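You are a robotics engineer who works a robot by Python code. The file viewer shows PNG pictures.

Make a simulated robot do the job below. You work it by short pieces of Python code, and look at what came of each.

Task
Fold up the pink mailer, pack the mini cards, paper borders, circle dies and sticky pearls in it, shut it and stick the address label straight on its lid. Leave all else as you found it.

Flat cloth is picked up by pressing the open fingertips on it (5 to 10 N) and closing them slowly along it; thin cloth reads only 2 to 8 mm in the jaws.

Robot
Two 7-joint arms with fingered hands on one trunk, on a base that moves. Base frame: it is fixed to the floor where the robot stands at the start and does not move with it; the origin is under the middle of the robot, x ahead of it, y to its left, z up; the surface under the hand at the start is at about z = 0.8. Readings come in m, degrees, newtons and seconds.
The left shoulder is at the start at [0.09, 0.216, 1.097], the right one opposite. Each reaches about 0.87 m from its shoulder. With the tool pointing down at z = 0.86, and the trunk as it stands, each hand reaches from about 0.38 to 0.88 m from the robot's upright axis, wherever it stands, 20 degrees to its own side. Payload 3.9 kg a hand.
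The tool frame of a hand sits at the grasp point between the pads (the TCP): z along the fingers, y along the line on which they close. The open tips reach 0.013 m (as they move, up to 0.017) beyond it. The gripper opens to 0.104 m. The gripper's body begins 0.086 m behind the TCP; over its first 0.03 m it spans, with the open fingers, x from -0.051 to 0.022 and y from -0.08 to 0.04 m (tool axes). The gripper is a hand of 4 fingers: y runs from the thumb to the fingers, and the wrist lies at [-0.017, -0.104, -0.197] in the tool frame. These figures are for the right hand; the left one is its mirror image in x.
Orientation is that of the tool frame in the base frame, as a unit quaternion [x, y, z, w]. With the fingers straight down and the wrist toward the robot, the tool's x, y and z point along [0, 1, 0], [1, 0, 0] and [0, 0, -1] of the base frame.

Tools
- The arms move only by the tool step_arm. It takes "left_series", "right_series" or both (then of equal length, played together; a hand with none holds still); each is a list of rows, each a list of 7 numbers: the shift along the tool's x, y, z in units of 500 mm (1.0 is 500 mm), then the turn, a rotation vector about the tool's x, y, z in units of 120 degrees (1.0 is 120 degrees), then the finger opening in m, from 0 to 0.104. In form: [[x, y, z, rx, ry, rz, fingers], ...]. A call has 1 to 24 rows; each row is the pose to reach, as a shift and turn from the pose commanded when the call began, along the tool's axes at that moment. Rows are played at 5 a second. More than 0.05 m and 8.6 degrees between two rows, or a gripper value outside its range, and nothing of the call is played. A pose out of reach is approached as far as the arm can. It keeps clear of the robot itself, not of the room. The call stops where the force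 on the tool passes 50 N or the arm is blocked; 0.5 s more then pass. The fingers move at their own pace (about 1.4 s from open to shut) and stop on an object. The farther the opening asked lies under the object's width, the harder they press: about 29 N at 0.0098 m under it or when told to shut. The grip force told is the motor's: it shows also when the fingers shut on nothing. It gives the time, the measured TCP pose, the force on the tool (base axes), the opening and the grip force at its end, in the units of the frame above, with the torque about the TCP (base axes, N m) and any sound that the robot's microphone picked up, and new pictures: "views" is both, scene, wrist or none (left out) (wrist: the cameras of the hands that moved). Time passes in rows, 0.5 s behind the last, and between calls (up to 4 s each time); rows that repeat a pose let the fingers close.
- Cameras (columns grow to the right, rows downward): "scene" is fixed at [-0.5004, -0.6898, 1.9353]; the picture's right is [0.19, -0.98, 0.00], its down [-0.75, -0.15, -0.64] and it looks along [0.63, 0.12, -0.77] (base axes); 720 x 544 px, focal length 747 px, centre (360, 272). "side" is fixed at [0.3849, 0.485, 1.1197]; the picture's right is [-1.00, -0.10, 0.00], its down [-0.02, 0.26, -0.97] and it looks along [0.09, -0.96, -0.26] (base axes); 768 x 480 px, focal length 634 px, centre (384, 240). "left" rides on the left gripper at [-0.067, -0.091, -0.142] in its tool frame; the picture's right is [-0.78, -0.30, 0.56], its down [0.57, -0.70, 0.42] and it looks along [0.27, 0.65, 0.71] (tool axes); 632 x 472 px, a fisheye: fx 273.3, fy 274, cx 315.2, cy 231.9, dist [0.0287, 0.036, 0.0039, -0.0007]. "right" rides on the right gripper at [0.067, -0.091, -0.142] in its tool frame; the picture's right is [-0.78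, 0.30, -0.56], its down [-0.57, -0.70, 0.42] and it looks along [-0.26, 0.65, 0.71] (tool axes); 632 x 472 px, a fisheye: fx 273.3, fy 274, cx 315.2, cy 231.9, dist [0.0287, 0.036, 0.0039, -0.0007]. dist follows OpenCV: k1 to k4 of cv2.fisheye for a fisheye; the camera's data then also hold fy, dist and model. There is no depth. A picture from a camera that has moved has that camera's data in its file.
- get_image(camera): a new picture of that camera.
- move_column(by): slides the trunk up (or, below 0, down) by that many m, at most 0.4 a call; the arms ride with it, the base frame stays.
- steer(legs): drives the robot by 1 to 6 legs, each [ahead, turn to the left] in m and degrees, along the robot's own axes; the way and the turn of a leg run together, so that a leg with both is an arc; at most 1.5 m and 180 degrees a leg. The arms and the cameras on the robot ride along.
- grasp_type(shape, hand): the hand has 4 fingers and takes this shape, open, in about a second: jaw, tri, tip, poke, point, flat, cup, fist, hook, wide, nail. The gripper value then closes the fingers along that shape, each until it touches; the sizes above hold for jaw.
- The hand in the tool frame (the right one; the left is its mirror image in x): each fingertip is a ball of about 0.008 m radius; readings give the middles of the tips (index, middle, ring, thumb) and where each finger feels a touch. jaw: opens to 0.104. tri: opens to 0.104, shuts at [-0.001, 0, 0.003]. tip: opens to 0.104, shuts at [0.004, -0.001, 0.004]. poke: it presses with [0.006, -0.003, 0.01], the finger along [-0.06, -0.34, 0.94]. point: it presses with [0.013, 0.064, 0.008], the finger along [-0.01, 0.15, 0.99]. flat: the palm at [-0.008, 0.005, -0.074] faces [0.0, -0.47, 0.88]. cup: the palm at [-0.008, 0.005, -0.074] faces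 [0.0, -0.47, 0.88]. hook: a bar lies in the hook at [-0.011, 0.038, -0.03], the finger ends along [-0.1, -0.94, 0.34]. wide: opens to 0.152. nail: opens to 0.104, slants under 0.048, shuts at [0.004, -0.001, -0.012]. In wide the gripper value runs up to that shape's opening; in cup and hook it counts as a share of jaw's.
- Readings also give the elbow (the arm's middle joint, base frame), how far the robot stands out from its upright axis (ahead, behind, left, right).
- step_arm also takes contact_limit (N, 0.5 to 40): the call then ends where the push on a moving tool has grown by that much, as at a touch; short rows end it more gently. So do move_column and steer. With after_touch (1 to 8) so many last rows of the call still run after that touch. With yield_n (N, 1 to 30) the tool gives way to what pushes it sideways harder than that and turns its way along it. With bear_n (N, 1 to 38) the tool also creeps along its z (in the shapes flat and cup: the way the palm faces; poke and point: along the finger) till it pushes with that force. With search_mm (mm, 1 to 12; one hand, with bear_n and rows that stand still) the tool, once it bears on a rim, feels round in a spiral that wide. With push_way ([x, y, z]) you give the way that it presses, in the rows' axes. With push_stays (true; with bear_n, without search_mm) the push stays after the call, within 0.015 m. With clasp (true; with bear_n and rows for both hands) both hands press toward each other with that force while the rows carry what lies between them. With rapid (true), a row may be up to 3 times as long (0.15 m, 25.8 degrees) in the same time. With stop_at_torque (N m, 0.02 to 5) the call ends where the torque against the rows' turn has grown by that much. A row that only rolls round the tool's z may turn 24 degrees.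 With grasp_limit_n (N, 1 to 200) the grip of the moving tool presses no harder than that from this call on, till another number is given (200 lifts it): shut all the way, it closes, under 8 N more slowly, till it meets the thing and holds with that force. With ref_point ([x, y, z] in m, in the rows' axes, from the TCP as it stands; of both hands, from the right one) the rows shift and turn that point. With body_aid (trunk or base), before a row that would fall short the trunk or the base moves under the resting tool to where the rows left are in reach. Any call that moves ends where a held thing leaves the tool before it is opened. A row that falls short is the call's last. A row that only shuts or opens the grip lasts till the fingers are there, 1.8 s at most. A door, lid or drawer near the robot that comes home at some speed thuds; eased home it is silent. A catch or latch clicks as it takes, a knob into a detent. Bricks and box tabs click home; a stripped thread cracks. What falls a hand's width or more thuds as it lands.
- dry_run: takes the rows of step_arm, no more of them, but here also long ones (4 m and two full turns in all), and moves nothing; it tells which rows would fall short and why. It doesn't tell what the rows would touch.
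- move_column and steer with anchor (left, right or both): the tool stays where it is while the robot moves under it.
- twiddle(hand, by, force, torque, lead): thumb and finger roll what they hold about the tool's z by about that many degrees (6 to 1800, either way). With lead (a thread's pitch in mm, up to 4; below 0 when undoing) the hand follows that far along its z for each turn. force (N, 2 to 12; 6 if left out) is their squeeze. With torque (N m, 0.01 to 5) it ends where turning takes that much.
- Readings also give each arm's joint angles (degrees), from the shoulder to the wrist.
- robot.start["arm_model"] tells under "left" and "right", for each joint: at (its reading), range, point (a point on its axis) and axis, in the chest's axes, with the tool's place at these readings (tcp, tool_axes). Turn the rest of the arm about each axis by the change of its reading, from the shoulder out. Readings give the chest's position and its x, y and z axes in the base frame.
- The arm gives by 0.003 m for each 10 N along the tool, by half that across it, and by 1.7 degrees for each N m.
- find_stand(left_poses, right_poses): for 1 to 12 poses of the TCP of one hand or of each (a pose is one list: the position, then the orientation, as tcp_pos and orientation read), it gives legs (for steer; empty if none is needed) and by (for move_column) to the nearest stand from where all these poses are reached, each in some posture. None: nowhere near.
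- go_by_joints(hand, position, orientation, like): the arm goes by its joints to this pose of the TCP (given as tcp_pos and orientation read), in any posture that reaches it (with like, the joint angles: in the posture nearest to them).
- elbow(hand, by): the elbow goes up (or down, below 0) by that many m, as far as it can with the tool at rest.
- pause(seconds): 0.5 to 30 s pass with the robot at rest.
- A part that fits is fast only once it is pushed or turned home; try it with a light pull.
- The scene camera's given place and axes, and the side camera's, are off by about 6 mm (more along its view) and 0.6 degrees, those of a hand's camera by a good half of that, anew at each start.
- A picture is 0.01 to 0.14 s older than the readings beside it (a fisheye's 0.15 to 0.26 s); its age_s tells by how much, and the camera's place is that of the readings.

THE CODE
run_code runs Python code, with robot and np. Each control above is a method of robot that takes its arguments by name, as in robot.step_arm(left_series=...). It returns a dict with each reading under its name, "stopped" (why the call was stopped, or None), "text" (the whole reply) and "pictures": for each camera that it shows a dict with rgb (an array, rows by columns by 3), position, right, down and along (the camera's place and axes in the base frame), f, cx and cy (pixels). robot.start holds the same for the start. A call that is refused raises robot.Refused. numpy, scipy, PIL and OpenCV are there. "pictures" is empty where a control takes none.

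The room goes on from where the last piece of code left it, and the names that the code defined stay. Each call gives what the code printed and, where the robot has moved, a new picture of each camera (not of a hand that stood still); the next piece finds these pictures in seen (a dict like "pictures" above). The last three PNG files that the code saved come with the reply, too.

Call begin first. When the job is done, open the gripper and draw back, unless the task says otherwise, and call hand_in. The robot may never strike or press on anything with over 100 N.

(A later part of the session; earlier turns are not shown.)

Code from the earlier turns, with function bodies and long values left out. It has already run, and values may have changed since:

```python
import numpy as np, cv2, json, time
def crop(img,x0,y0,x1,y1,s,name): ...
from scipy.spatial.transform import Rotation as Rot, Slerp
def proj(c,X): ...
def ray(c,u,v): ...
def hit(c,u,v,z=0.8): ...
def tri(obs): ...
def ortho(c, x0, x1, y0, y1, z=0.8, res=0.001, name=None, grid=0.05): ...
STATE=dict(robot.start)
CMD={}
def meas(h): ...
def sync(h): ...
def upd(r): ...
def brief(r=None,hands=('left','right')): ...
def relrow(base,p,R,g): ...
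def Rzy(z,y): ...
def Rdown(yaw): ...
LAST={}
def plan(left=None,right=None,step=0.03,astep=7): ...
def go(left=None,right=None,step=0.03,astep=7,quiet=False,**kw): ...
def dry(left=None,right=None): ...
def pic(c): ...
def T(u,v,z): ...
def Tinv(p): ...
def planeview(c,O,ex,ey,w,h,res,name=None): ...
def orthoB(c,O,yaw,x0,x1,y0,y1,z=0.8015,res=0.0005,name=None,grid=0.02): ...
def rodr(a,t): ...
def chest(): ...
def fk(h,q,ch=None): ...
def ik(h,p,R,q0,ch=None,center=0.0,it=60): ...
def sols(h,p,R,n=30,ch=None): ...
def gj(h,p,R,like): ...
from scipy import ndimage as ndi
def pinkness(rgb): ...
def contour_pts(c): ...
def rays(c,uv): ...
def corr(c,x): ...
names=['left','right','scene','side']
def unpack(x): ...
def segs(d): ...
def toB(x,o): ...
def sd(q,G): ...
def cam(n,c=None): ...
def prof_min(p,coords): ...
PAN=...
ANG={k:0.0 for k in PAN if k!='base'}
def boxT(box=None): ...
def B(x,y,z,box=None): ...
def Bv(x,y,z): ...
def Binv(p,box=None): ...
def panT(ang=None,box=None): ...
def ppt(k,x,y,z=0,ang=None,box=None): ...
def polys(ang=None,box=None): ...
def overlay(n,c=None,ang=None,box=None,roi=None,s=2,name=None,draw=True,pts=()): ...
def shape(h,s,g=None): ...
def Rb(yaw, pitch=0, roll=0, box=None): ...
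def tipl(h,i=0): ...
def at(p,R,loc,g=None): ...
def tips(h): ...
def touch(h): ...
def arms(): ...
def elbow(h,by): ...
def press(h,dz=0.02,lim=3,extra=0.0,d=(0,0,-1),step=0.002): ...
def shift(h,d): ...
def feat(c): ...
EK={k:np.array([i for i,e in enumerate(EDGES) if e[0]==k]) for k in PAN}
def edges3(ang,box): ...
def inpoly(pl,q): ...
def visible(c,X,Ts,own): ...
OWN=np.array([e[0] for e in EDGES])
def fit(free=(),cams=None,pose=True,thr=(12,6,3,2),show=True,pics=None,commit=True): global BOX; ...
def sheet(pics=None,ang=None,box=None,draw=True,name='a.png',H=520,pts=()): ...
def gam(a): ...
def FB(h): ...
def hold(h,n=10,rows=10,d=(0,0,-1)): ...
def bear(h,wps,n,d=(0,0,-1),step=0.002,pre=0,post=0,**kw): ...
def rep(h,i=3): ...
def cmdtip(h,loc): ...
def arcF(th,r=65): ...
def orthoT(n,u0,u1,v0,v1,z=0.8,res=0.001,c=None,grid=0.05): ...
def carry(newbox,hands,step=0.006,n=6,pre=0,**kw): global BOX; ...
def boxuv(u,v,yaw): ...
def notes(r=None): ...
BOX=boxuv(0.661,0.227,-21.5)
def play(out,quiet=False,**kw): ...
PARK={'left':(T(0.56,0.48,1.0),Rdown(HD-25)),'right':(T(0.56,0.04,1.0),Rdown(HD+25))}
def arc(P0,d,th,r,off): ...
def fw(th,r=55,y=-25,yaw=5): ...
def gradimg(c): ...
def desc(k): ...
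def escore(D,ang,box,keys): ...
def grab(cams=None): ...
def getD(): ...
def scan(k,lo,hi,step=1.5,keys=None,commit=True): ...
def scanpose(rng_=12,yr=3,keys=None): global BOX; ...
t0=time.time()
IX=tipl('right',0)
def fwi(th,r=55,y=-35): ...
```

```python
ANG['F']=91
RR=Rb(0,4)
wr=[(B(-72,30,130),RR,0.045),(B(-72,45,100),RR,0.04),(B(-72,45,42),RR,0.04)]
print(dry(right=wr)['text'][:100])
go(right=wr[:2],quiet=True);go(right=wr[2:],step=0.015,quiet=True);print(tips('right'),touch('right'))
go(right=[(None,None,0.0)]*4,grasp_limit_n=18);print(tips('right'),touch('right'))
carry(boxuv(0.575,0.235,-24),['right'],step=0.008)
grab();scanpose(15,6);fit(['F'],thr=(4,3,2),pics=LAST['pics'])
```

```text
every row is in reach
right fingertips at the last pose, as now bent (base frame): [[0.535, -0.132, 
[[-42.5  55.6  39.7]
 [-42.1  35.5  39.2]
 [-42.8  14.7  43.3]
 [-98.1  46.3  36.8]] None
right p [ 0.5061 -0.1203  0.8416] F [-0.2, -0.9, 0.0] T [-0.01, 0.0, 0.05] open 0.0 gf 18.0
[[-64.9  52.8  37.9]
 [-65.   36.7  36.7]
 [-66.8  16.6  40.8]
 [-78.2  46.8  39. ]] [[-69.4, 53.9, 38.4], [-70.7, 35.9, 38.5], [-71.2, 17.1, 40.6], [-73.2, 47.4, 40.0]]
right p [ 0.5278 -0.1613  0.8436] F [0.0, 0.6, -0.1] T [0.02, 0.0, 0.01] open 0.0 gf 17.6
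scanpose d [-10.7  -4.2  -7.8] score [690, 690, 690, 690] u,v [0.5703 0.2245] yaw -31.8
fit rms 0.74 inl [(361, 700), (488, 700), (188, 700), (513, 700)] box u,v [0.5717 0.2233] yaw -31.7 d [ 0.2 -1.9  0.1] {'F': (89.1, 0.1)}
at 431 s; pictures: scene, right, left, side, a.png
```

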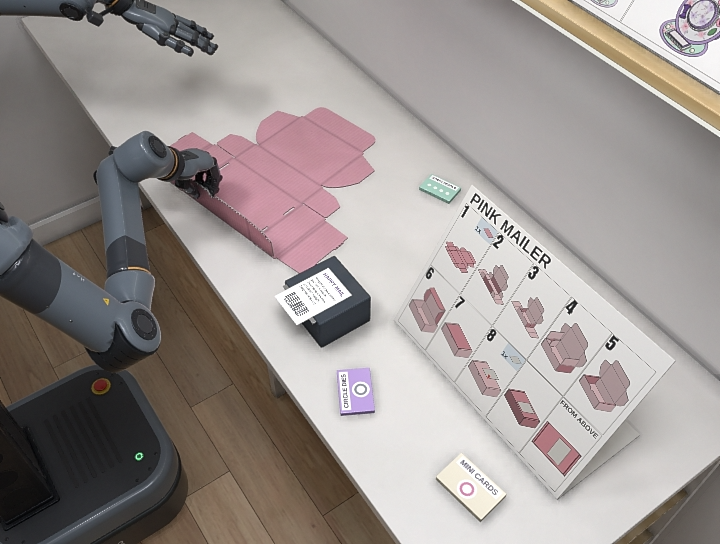

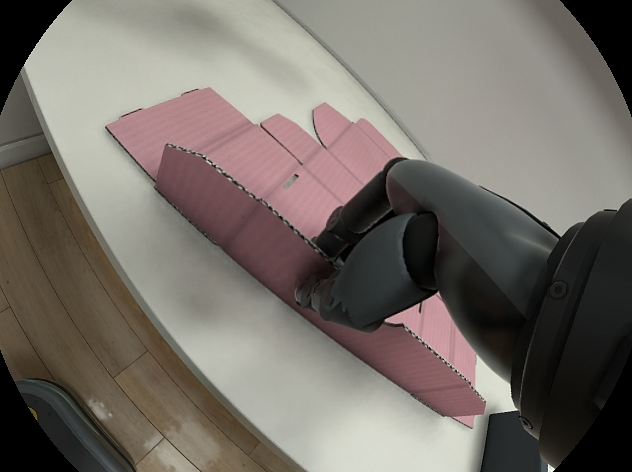

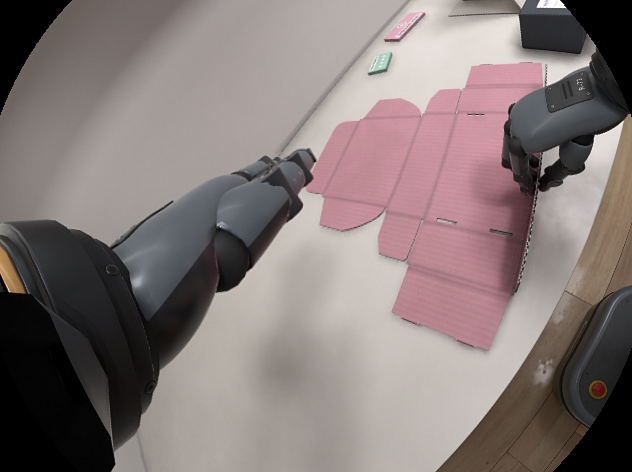

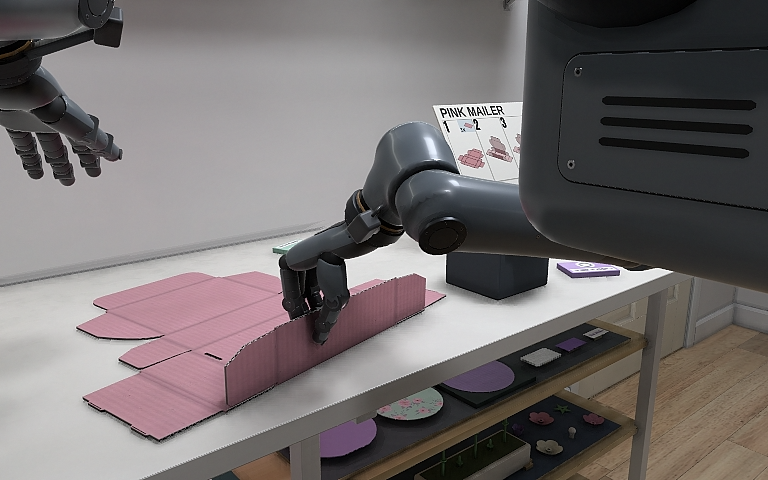

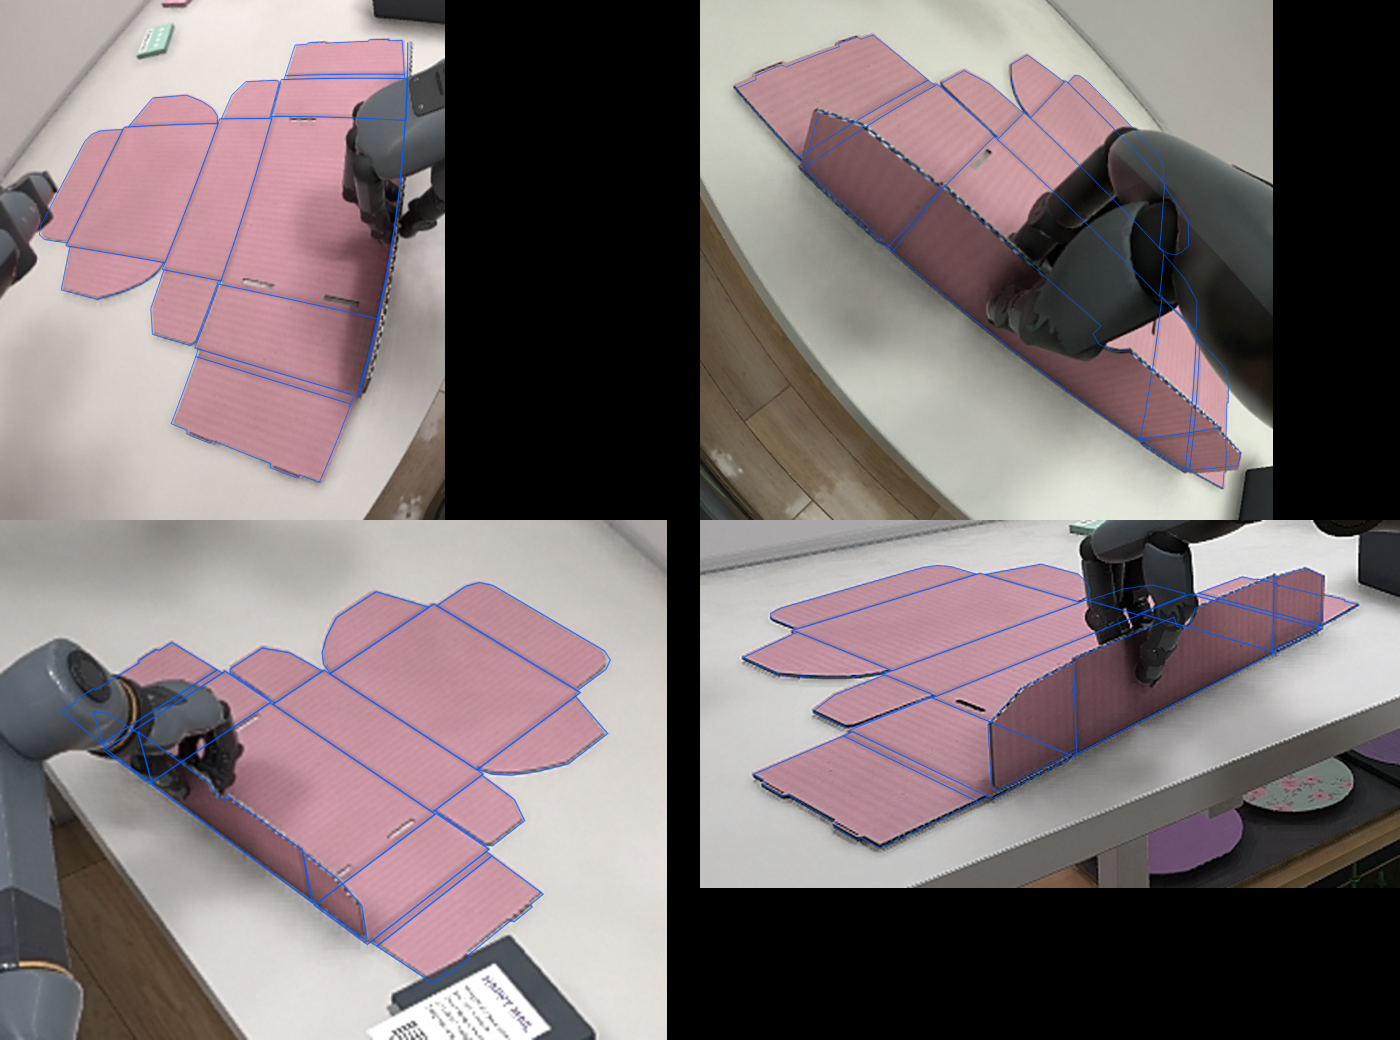

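```python
carry(boxuv(0.578,0.262,-26),['right'],step=0.008)
go(right=(None,Rot.from_euler('z',-4,degrees=True)*CMD['right'][1]),quiet=True)
grab();scanpose(15,4);fit(['F'],thr=(4,3,2),pics=LAST['pics'],show=False)
print(tips('right'))
FLAT0=CMD['right']
def tiltpose(pose,a,b,deg):
    A=B(*a);ax=B(*b)-A;ax/=np.linalg.norm(ax);Q=Rot.from_rotvec(ax*np.radians(deg));return (A+Q.apply(pose[0]-A),Q*pose[1])
w=[tiltpose(FLAT0,(66,-243,0),(330,-87,0),d) for d in (4,8,12)];print([Binv(x[0]).round() for x in w])
go(right=w,step=0.008)
print(tips('right'))
c=cam('side');crop(c['rgb'],0,200,460,460,2.8,'a.png')
```

```text
right p [ 0.5543 -0.142   0.8412] F [-0.3, -0.9, -0.3] T [0.05, -0.02, -0.02] open 0.0 gf 18.2
scanpose d [-1.4  1.8 -1.9] score [695, 695, 695, 694] u,v [0.5757 0.2623] yaw -27.9
fit rms 0.80 inl [(307, 700), (452, 700), (195, 700), (483, 700)] box u,v [0.5775 0.2614] yaw -27.8 d [ 0.7 -1.8  0.1] {'F': (88.4, 0.2)}
[[-68.7  54.   38.9]
 [-68.1  36.5  39.3]
 [-67.7  17.5  41.5]
 [-81.7  46.1  39.1]]
[array([-69.,  42.,  64.]), array([-66.,  38.,  86.]), array([-63.,  32., 107.])]
right p [ 0.5536 -0.1579  0.9069] F [1.0, 0.1, -0.1] T [-0.09, -0.01, 0.01] open 0.0 gf 18.1
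[[-60.   39.5 104.9]
 [-59.2  22.3 101.3]
 [-59.    3.1 100.9]
 [-73.   31.6 105. ]]
at 435 s; pictures: scene, right, side, a.png
```

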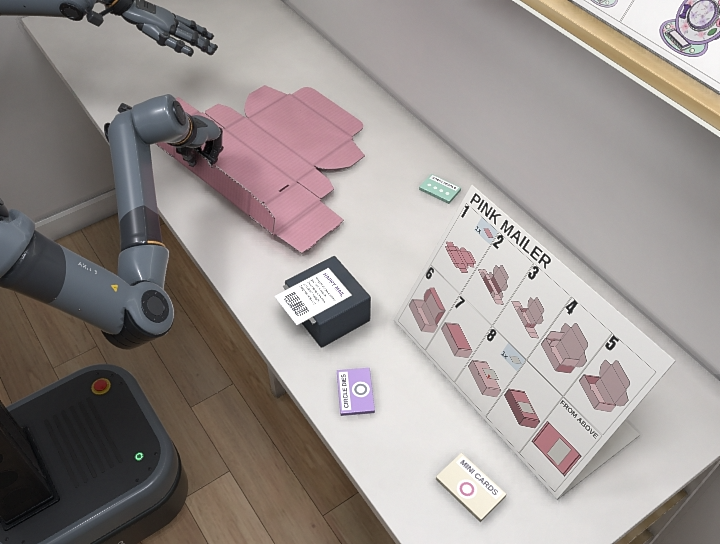

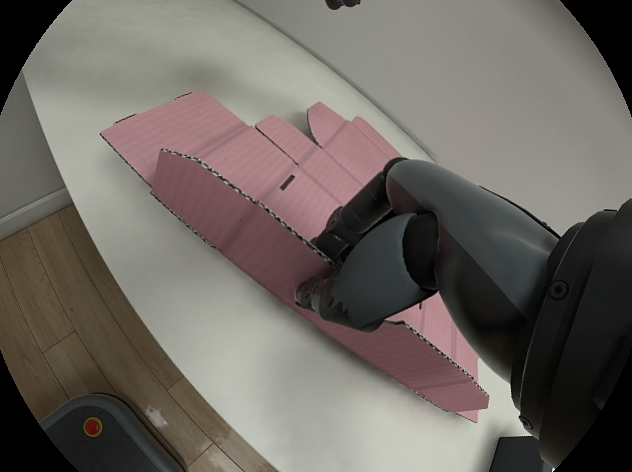

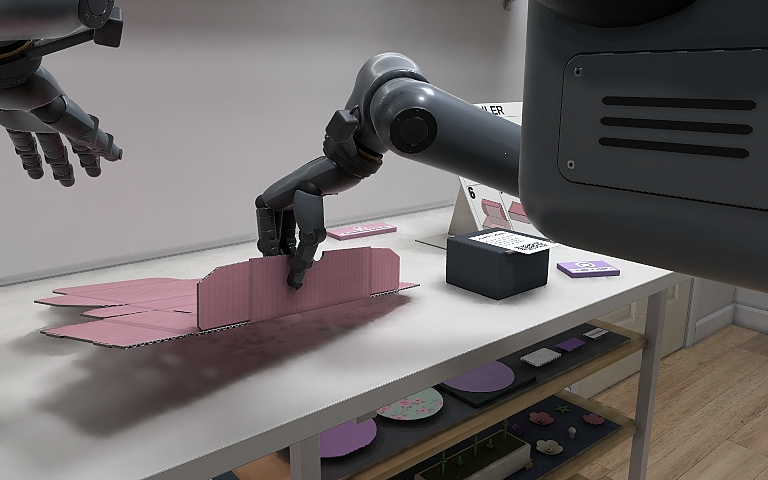

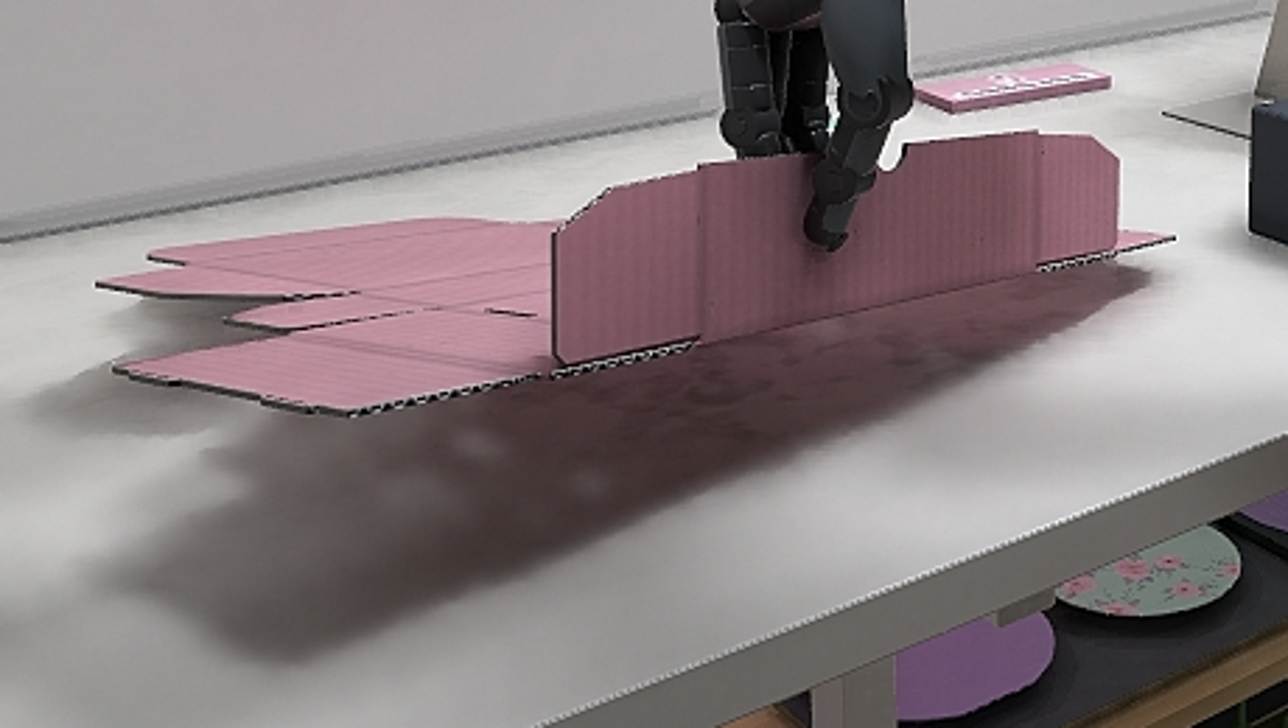

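```python
grab()
cs=cam('scene',LAST['pics']['scene']);cd=cam('side',LAST['pics']['side']);cr=cam('right',LAST['pics']['right'])
X,e=tri([(cd,34.3,301.5),(cs,265,85.5),(cr,320,101)]);print(Binv(X),e)
print(proj(cs,B(252,153,30)),proj(cd,B(252,153,30)),proj(cr,B(252,153,30)))
print(STATE['left_fingertips'])
LI=np.array([-0.0165,0.096,-0.024])
def lw(x,y,z,yaw=-72,pitch=10): return at(B(x,y,z),Rb(yaw,pitch),LI)
wl=[lw(212,215,120),lw(212,200,12),lw(212,135,12)]
t=dry(left=wl)['text'];print(t[:400])
```

```text
[254.0332 143.7407  48.0274] [0.00023878987357647168, 0.0003059888978682749, 0.0004835273607202976]
[262.3468  90.7298] [ 29.9734 317.8323] [310.2809 106.8115]
[[-0.0175, 0.0957, -0.0249], [0.0113, 0.1009, -0.0149], [0.0389, 0.0973, -0.0237], [-0.0415, 0.0558, -0.0472]]
left hand would fall short: row 2 (row 2: the arm is stretched; short by 0.009 m and 0.0 degrees; another posture of the arm reaches the last pose; with body_aid the robot looks for a place from which the rows are in reach)
left fingertips at the last pose, as now bent (base frame): [[0.847, -0.196, 0.813], [0.873, -0.208, 0.804], [0.902, -0.206, 0.812], [0.83, -0.149, 0.827]]
at 435 s; pictures: scene, side
```

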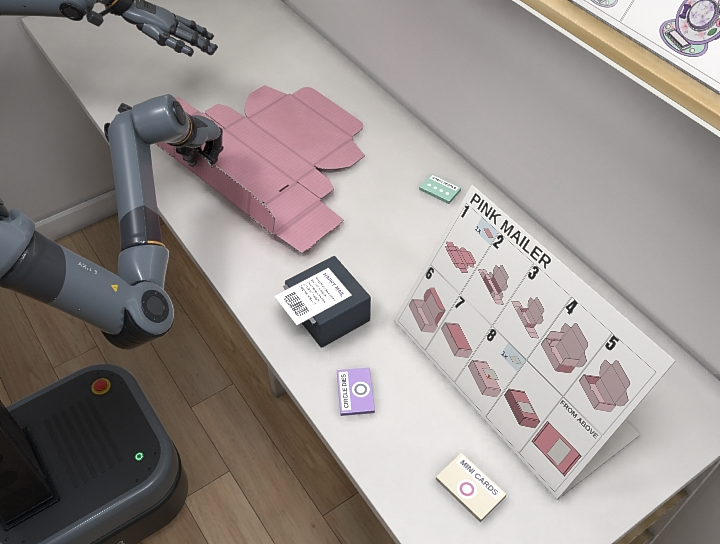

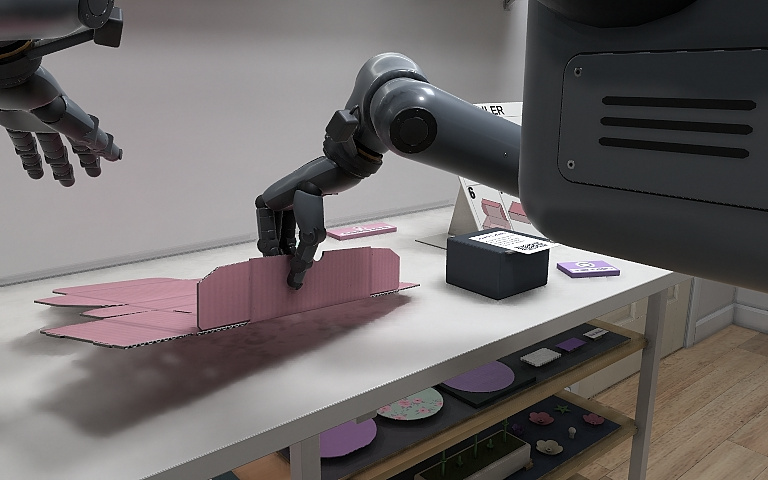

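```python
def lw(x,y,z,yaw=-58,pitch=12): return at(B(x,y,z),Rb(yaw,pitch),LI)
wl=[lw(200,215,130),lw(200,200,23),lw(212,132,23)]
def lidarc(a,r=142,y=132):
    return lw(*arc((72,y,1),(1,0),a,r,8),yaw=np.interp(a,[30,110],[-58,-80]),pitch=12)
t=dry(left=wl+[lidarc(a) for a in (20,40,60,80,100,120,130)])['text'];print(t[:300])
if t.startswith('every'):
    go(left=wl[:1],quiet=True);go(left=wl[1:],step=0.012,quiet=True);print(tips('left'),touch('left'));arms()
    crop(pic('side')['rgb'],0,200,460,460,2.8,'a.png')
    go(right=[tiltpose(FLAT0,(66,-243,0),(330,-87,0),d) for d in (8,4,1)],step=0.008)
```

```text
every row is in reach
left fingertips at the last pose, as now bent (base frame): [[0.646, -0.094, 0.915], [0.67, -0.11, 0.907], [0.699, -0.112, 0.914], [0.636, -0.045, 0.928]]
[[211.6 133.2  24.8]
 [239.  142.7  13.8]
 [260.4 161.7  24.2]
 [168.  157.4  38.2]] None
left [32.1, 44.6, -32.1, 68.2, 85.9, -41.2, -43.3] elbow [0.252 0.632 1.041]
right [28.1, 25.3, -47.8, 117.3, 22.3, -79.0, 47.1] elbow [ 0.238 -0.075  0.98 ]
chest z 1.2076
right p [ 0.5529 -0.1426  0.8483] F [-0.1, 0.0, -0.7] T [0.0, -0.05, -0.06] open 0.0 gf 17.8
at 444 s; pictures: scene, right, left, side, a.png
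```

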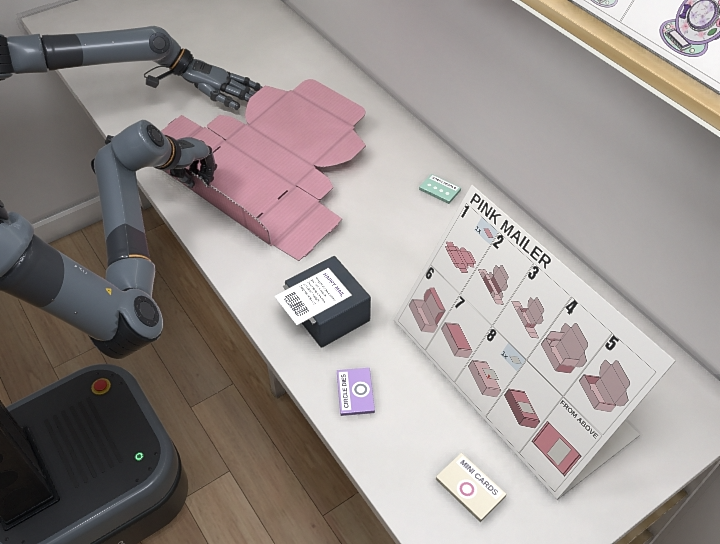

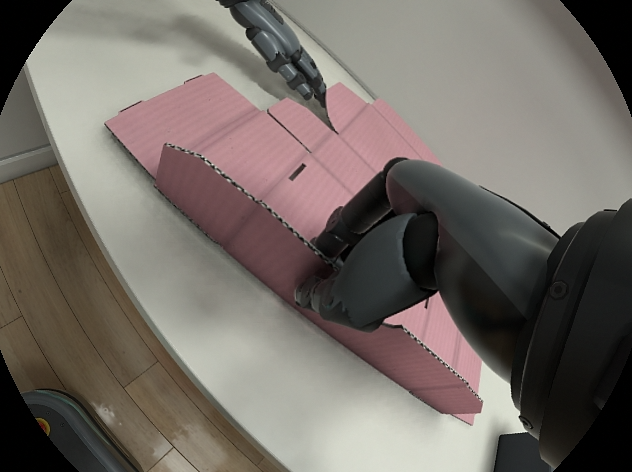

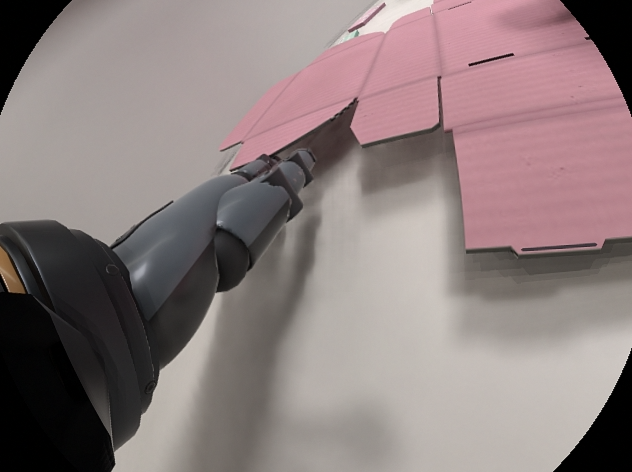

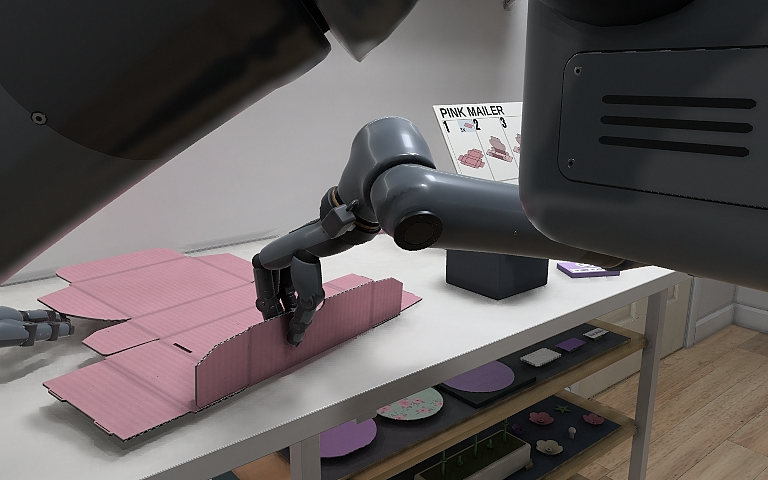

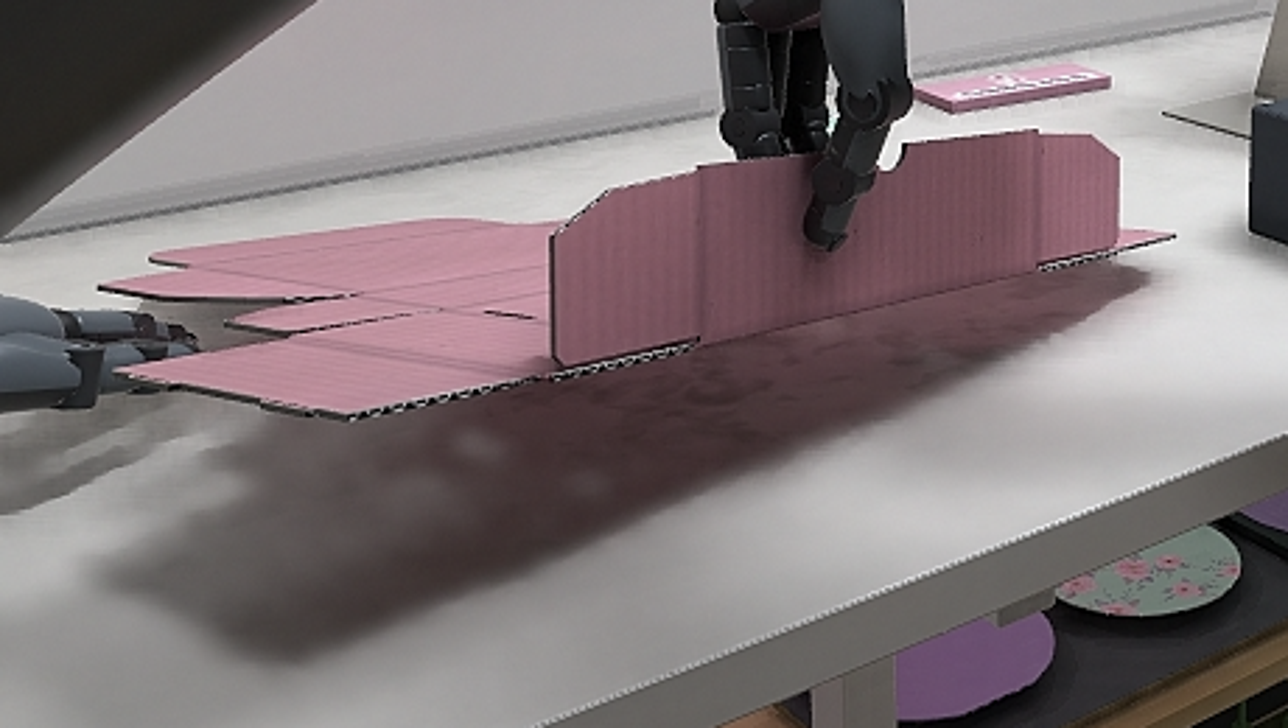

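```python
go(right=FLAT0,quiet=True)
go(right=[(None,None,0.035)]*3,quiet=True)
go(right=shift('right',[0,0,0.06]),step=0.015,quiet=True)
RR=Rb(0,6)
go(right=[(B(-10,50,95),RR,0.004),(B(-10,50,40),RR,0.004)],step=0.015,quiet=True)
rep('left',0)
go(right=(B(-10,50,18),RR,0.004),step=0.005,quiet=True);rep('right',0)
press('right',0.012,4);hold('right',12);rep('left',0)
ANG['B']=10;ANG['lid']=4;ANG['wL']=5
grab();scanpose(9,2,keys=['base','F','eFL','eFR','SL','SR','IL','IR']);scan('B',0,25,1);fit(['F','B','lid','wL'],thr=(6,4,3,2),pics=LAST['pics'])
```

```text
left tip [213.  133.3  22.8] F [ 1.  -0.5  0.3] touch None open 0.0 
right tip [ 1.3 57.  15.7] F [ 0.8 -0.4 -1.5] touch None open 0.0038 
right contact F [-0.4, -0.4, 0.4] tip [-0.2 56.8 14.5] touch [None, None, None, [-24.1, 53.0, 3.5]]
hold right [-2.3 -2.5 13.2] [ 0.2 59.7 14.4] [None, None, None, [-23.6, 55.0, 2.5]] None
left tip [211.6 133.8  23.3] F [-0.3 -0.3 -0.1] touch None open 0.0 
scanpose d [ -6.5 -14.5  -5.9] score [380, 377, 380, 378] u,v [0.583  0.2465] yaw -33.7
scan B [(0.0, 193.2), (3.0, 188.9), (23.0, 97.9)] median 97.9
fit rms 0.72 inl [(513, 700), (402, 700), (191, 700), (465, 700)] box u,v [0.5809 0.2474] yaw -33.3 d [-0.9  2.1  0.5] {'F': (91.1, 0.1), 'B': (1.6, 0.1), 'lid': (-1.6, 0.2), 'wL': (0.3, 0.3)}
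at 455 s; pictures: scene, right, left, side, a.png
```

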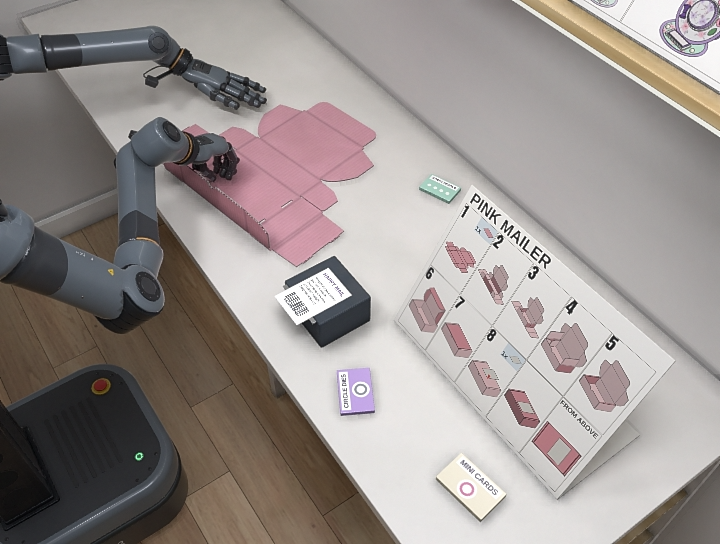

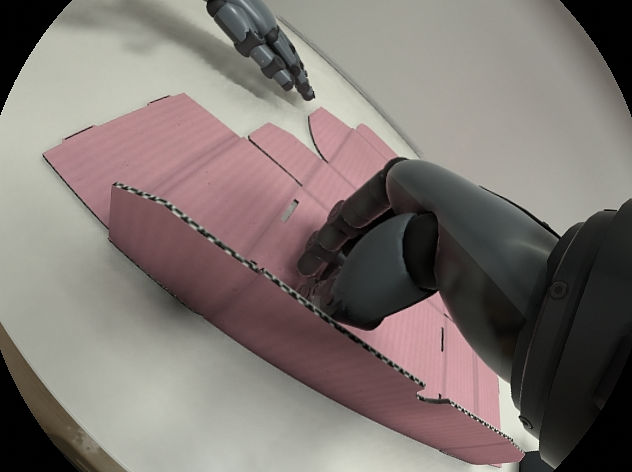

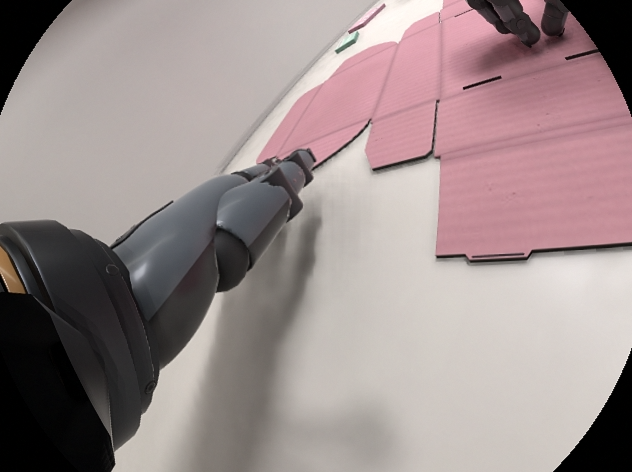

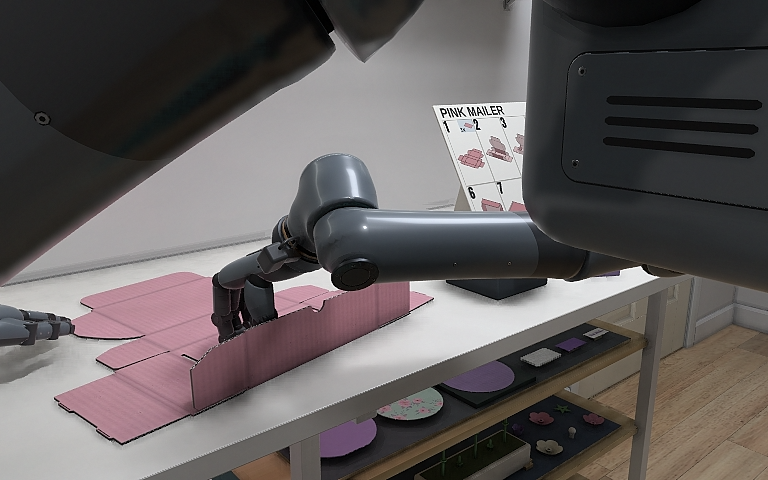

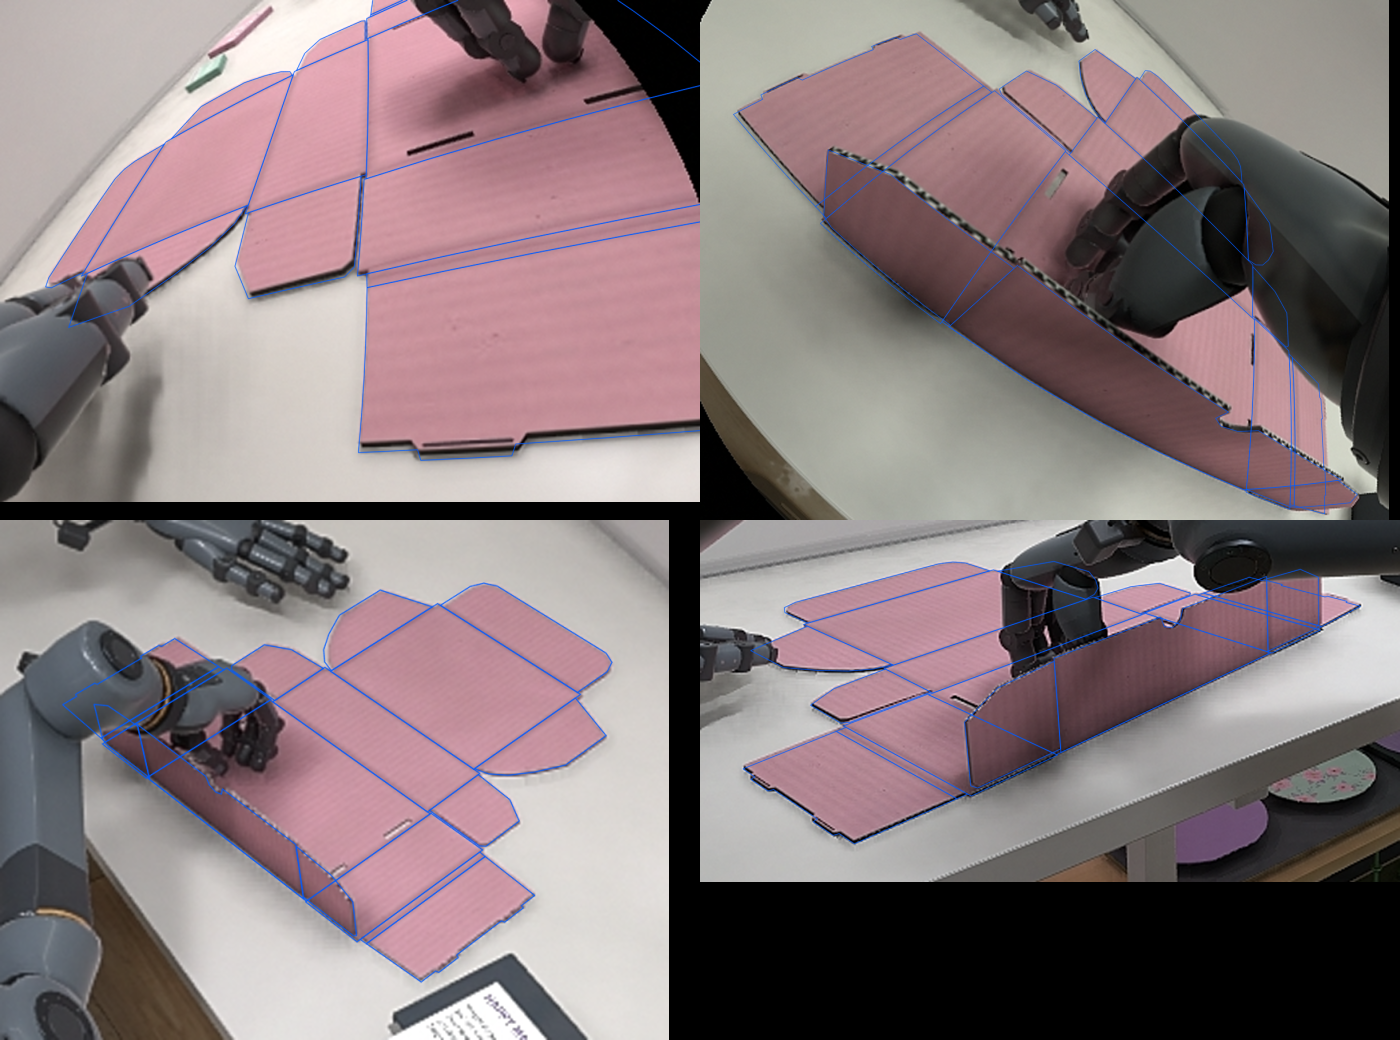

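```python
ANG.update(B=0,lid=0,wL=0,F=91)
go(left=[shift('left',Bv(-0.01,0.07,0.03)),lw(190,240,110)],quiet=True)
RR=Rb(0,4)
go(right=[shift('right',[0,0,0.075]),(B(-72,45,95),RR,0.04)],step=0.015,quiet=True)
go(right=(B(-72,45,42),RR,0.04),step=0.015,quiet=True)
go(right=[(None,None,0.0)]*4,grasp_limit_n=22,quiet=True);print(touch('right'))
carry(boxuv(0.568,0.265,-17),['right'],step=0.008)
go(right=(None,Rot.from_euler('z',-5,degrees=True)*CMD['right'][1]),quiet=True)
BOX=boxuv(0.565,0.255,-25)
grab();scanpose(15,4);fit(['F'],thr=(4,3,2),pics=LAST['pics'],show=False)
FLAT0=CMD['right'];print(tips('right'))
go(right=[tiltpose(FLAT0,(66,-243,0),(330,-87,0),d) for d in (4,8,12,16)],step=0.008)
grab();cs=cam('scene',LAST['pics']['scene']);cd=cam('side',LAST['pics']['side'])
q=B(254,140,62);print(proj(cs,q),proj(cd,q))
```

```text
[[-70.4, 53.5, 36.9], [-70.6, 36.1, 37.6], [-70.7, 16.4, 39.9], [-74.6, 46.0, 37.8]]
right p [ 0.5357 -0.1434  0.8405] F [0.0, 0.5, -0.3] T [0.03, 0.01, -0.06] open 0.0001 gf 22.0
scanpose d [-0.1 -3.1 -0.7] score [701, 701, 701, 701] u,v [0.5671 0.2527] yaw -25.7
fit rms 0.78 inl [(488, 700), (536, 700), (181, 700), (454, 700)] box u,v [0.5689 0.2535] yaw -25.7 d [ 1.8 -0.7  0. ] {'F': (86.3, 0.1)}
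[[-69.6  54.3  36.6]
 [-67.6  37.1  37.5]
 [-68.   16.9  40.7]
 [-81.3  46.3  37.5]]
right p [ 0.5386 -0.1651  0.9288] F [-0.4, -0.3, -0.7] T [-0.05, -0.02, -0.03] open 0.0001 gf 22.1
[259.6548  83.7204] [ 39.6013 293.2903]
at 470 s; pictures: scene, right, left, side
```

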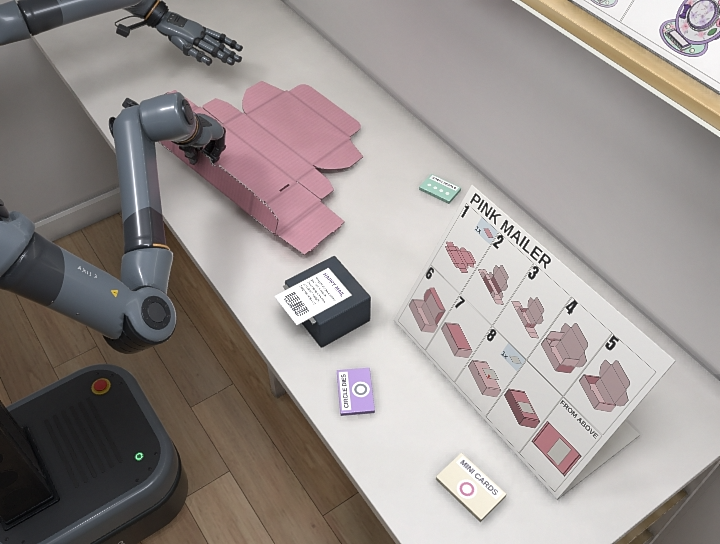

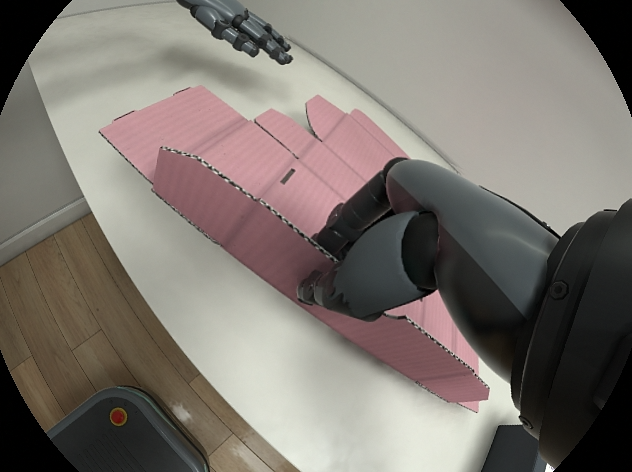

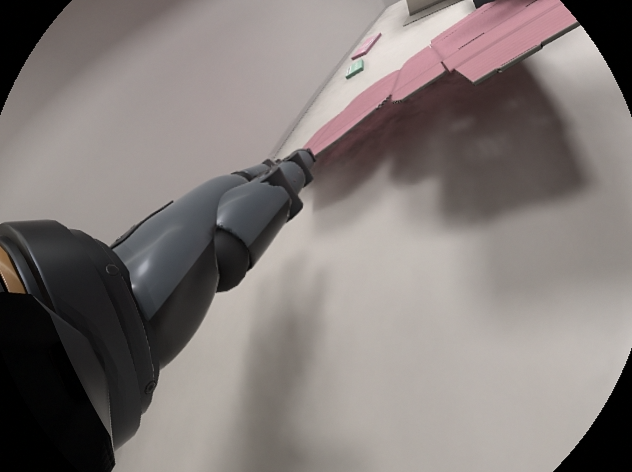

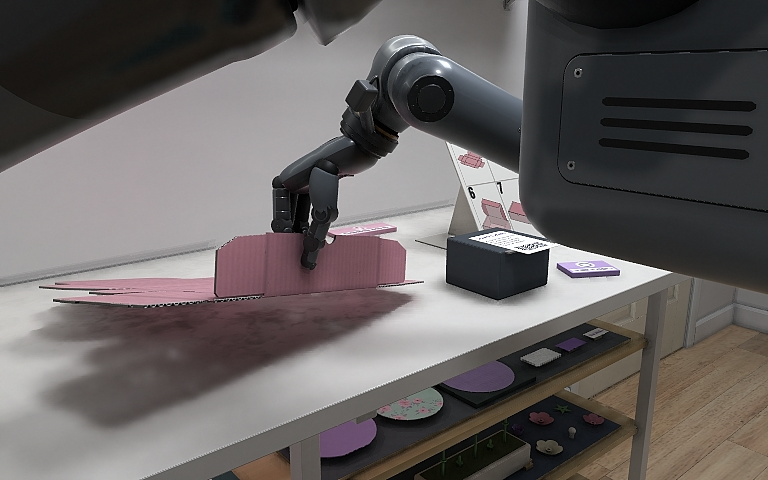

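```python
wl=[lw(195,205,110,-62,14),lw(195,195,23,-62,14),lw(218,98,23,-62,14)]
t=dry(left=wl)['text'];print(t[:200])
if t.startswith('every'):
    go(left=wl[:1],quiet=True);go(left=wl[1:],step=0.012,quiet=True);print(tips('left'),touch('left'));arms()
    go(right=[tiltpose(FLAT0,(66,-243,0),(330,-87,0),d) for d in (12,9,6,4)],step=0.006);rep('left',0)
```

```text
every row is in reach
left fingertips at the last pose, as now bent (base frame): [[0.82, -0.221, 0.823], [0.848, -0.227, 0.814], [0.876, -0.219, 0.824], [0.794, -0.177, 0.836]]
[[215.8  97.1  24.4]
 [244.1 102.5  18.3]
 [265.2 122.   25.5]
 [172.7 124.9  38.4]] None
left [32.6, 42.2, -33.1, 68.6, 85.9, -39.8, -44.0] elbow [0.257 0.623 1.036]
right [27.5, 28.0, -42.9, 121.1, 29.8, -81.1, 46.5] elbow [ 0.234 -0.089  0.985]
chest z 1.207
right p [ 0.5362 -0.147   0.8618] F [-0.4, 0.7, -0.4] T [0.01, -0.01, -0.1] open 0.0001 gf 22.1
left tip [215.2 100.3  23.9] F [-0.7  0.9 -0.1] touch [[194.6, 141.6, 61.3], None, None, None] open 0.0961
at 478 s; pictures: scene, right, left, side
```

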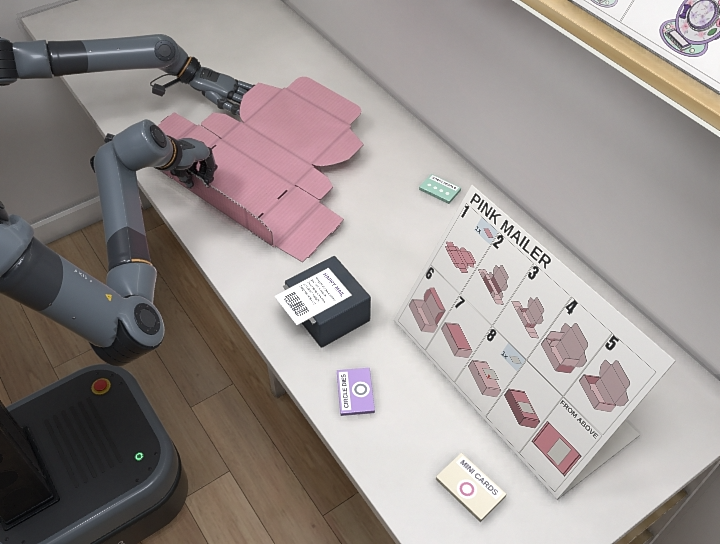

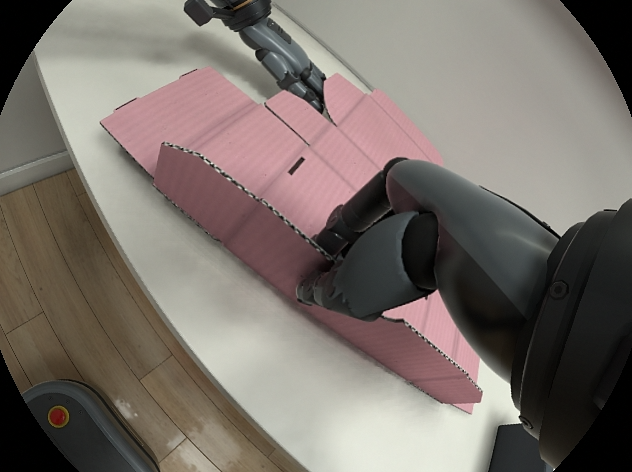

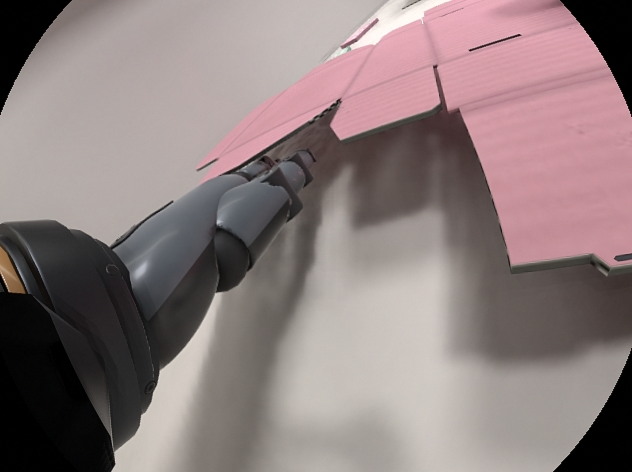

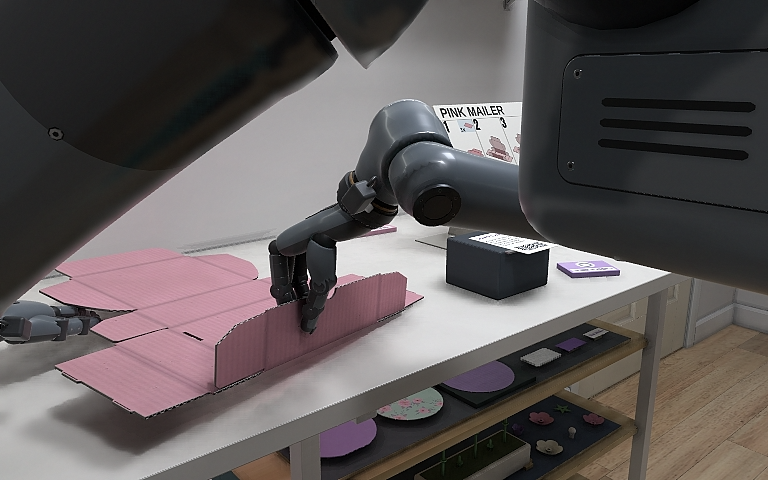

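```python
for h in ('left','right'):
    p,R,pts,axs=fk(h,STATE[h+'_joint angles'])
    print(h);print(np.round([Tinv(x) for x in pts],3));print(np.round([Tinv(x) for x in axs],2))
ims=[]
for n in ('scene','side'):
    c=cam(n);im=np.ascontiguousarray(c['rgb'].copy())
    for h in ('left','right'):
        p,R,pts,axs=fk(h,STATE[h+'_joint angles'])
        for i in (3,4,5,6):
            a,b_=proj(c,np.array([pts[i],pts[i]+0.1*axs[i]])).astype(int);cv2.circle(im,tuple(int(v) for v in a),3,(255,0,0),-1);cv2.line(im,tuple(int(v) for v in a),tuple(int(v) for v in b_),[(255,255,0),(0,255,0),(255,0,0),(0,255,255)][i-3],1)
    ims.append(im)
crop(ims[0],0,0,300,380,2.5,'a.png');crop(ims[1],250,30,550,300,3,'b.png')
```

```text
left
[[0.076 0.392 1.207]
 [0.088 0.461 1.21 ]
 [0.13  0.515 1.158]
 [0.254 0.626 1.038]
 [0.362 0.618 1.006]
 [0.593 0.602 0.943]
 [0.624 0.573 0.909]]
[[-0.01 -0.96 -0.3 ]
 [ 0.84 -0.16  0.51]
 [-0.49 -0.63  0.61]
 [-0.27 -0.55 -0.79]
 [-0.95  0.29  0.13]
 [-0.17 -0.82  0.54]
 [-0.56  0.53  0.63]]
right
[[ 0.074  0.085  1.207]
 [ 0.082  0.016  1.209]
 [ 0.116 -0.021  1.139]
 [ 0.213 -0.085  0.97 ]
 [ 0.267  0.014  0.972]
 [ 0.392  0.201  1.055]
 [ 0.423  0.217  1.012]]
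[[-0.01 -0.96  0.3 ]
 [-0.92 -0.11 -0.38]
 [ 0.39 -0.43 -0.81]
 [ 0.72 -0.4   0.57]
 [ 0.33  0.91  0.24]
 [ 0.8  -0.4   0.44]
 [ 0.57  0.28 -0.77]]
at 478 s; pictures: a.png, b.png
```

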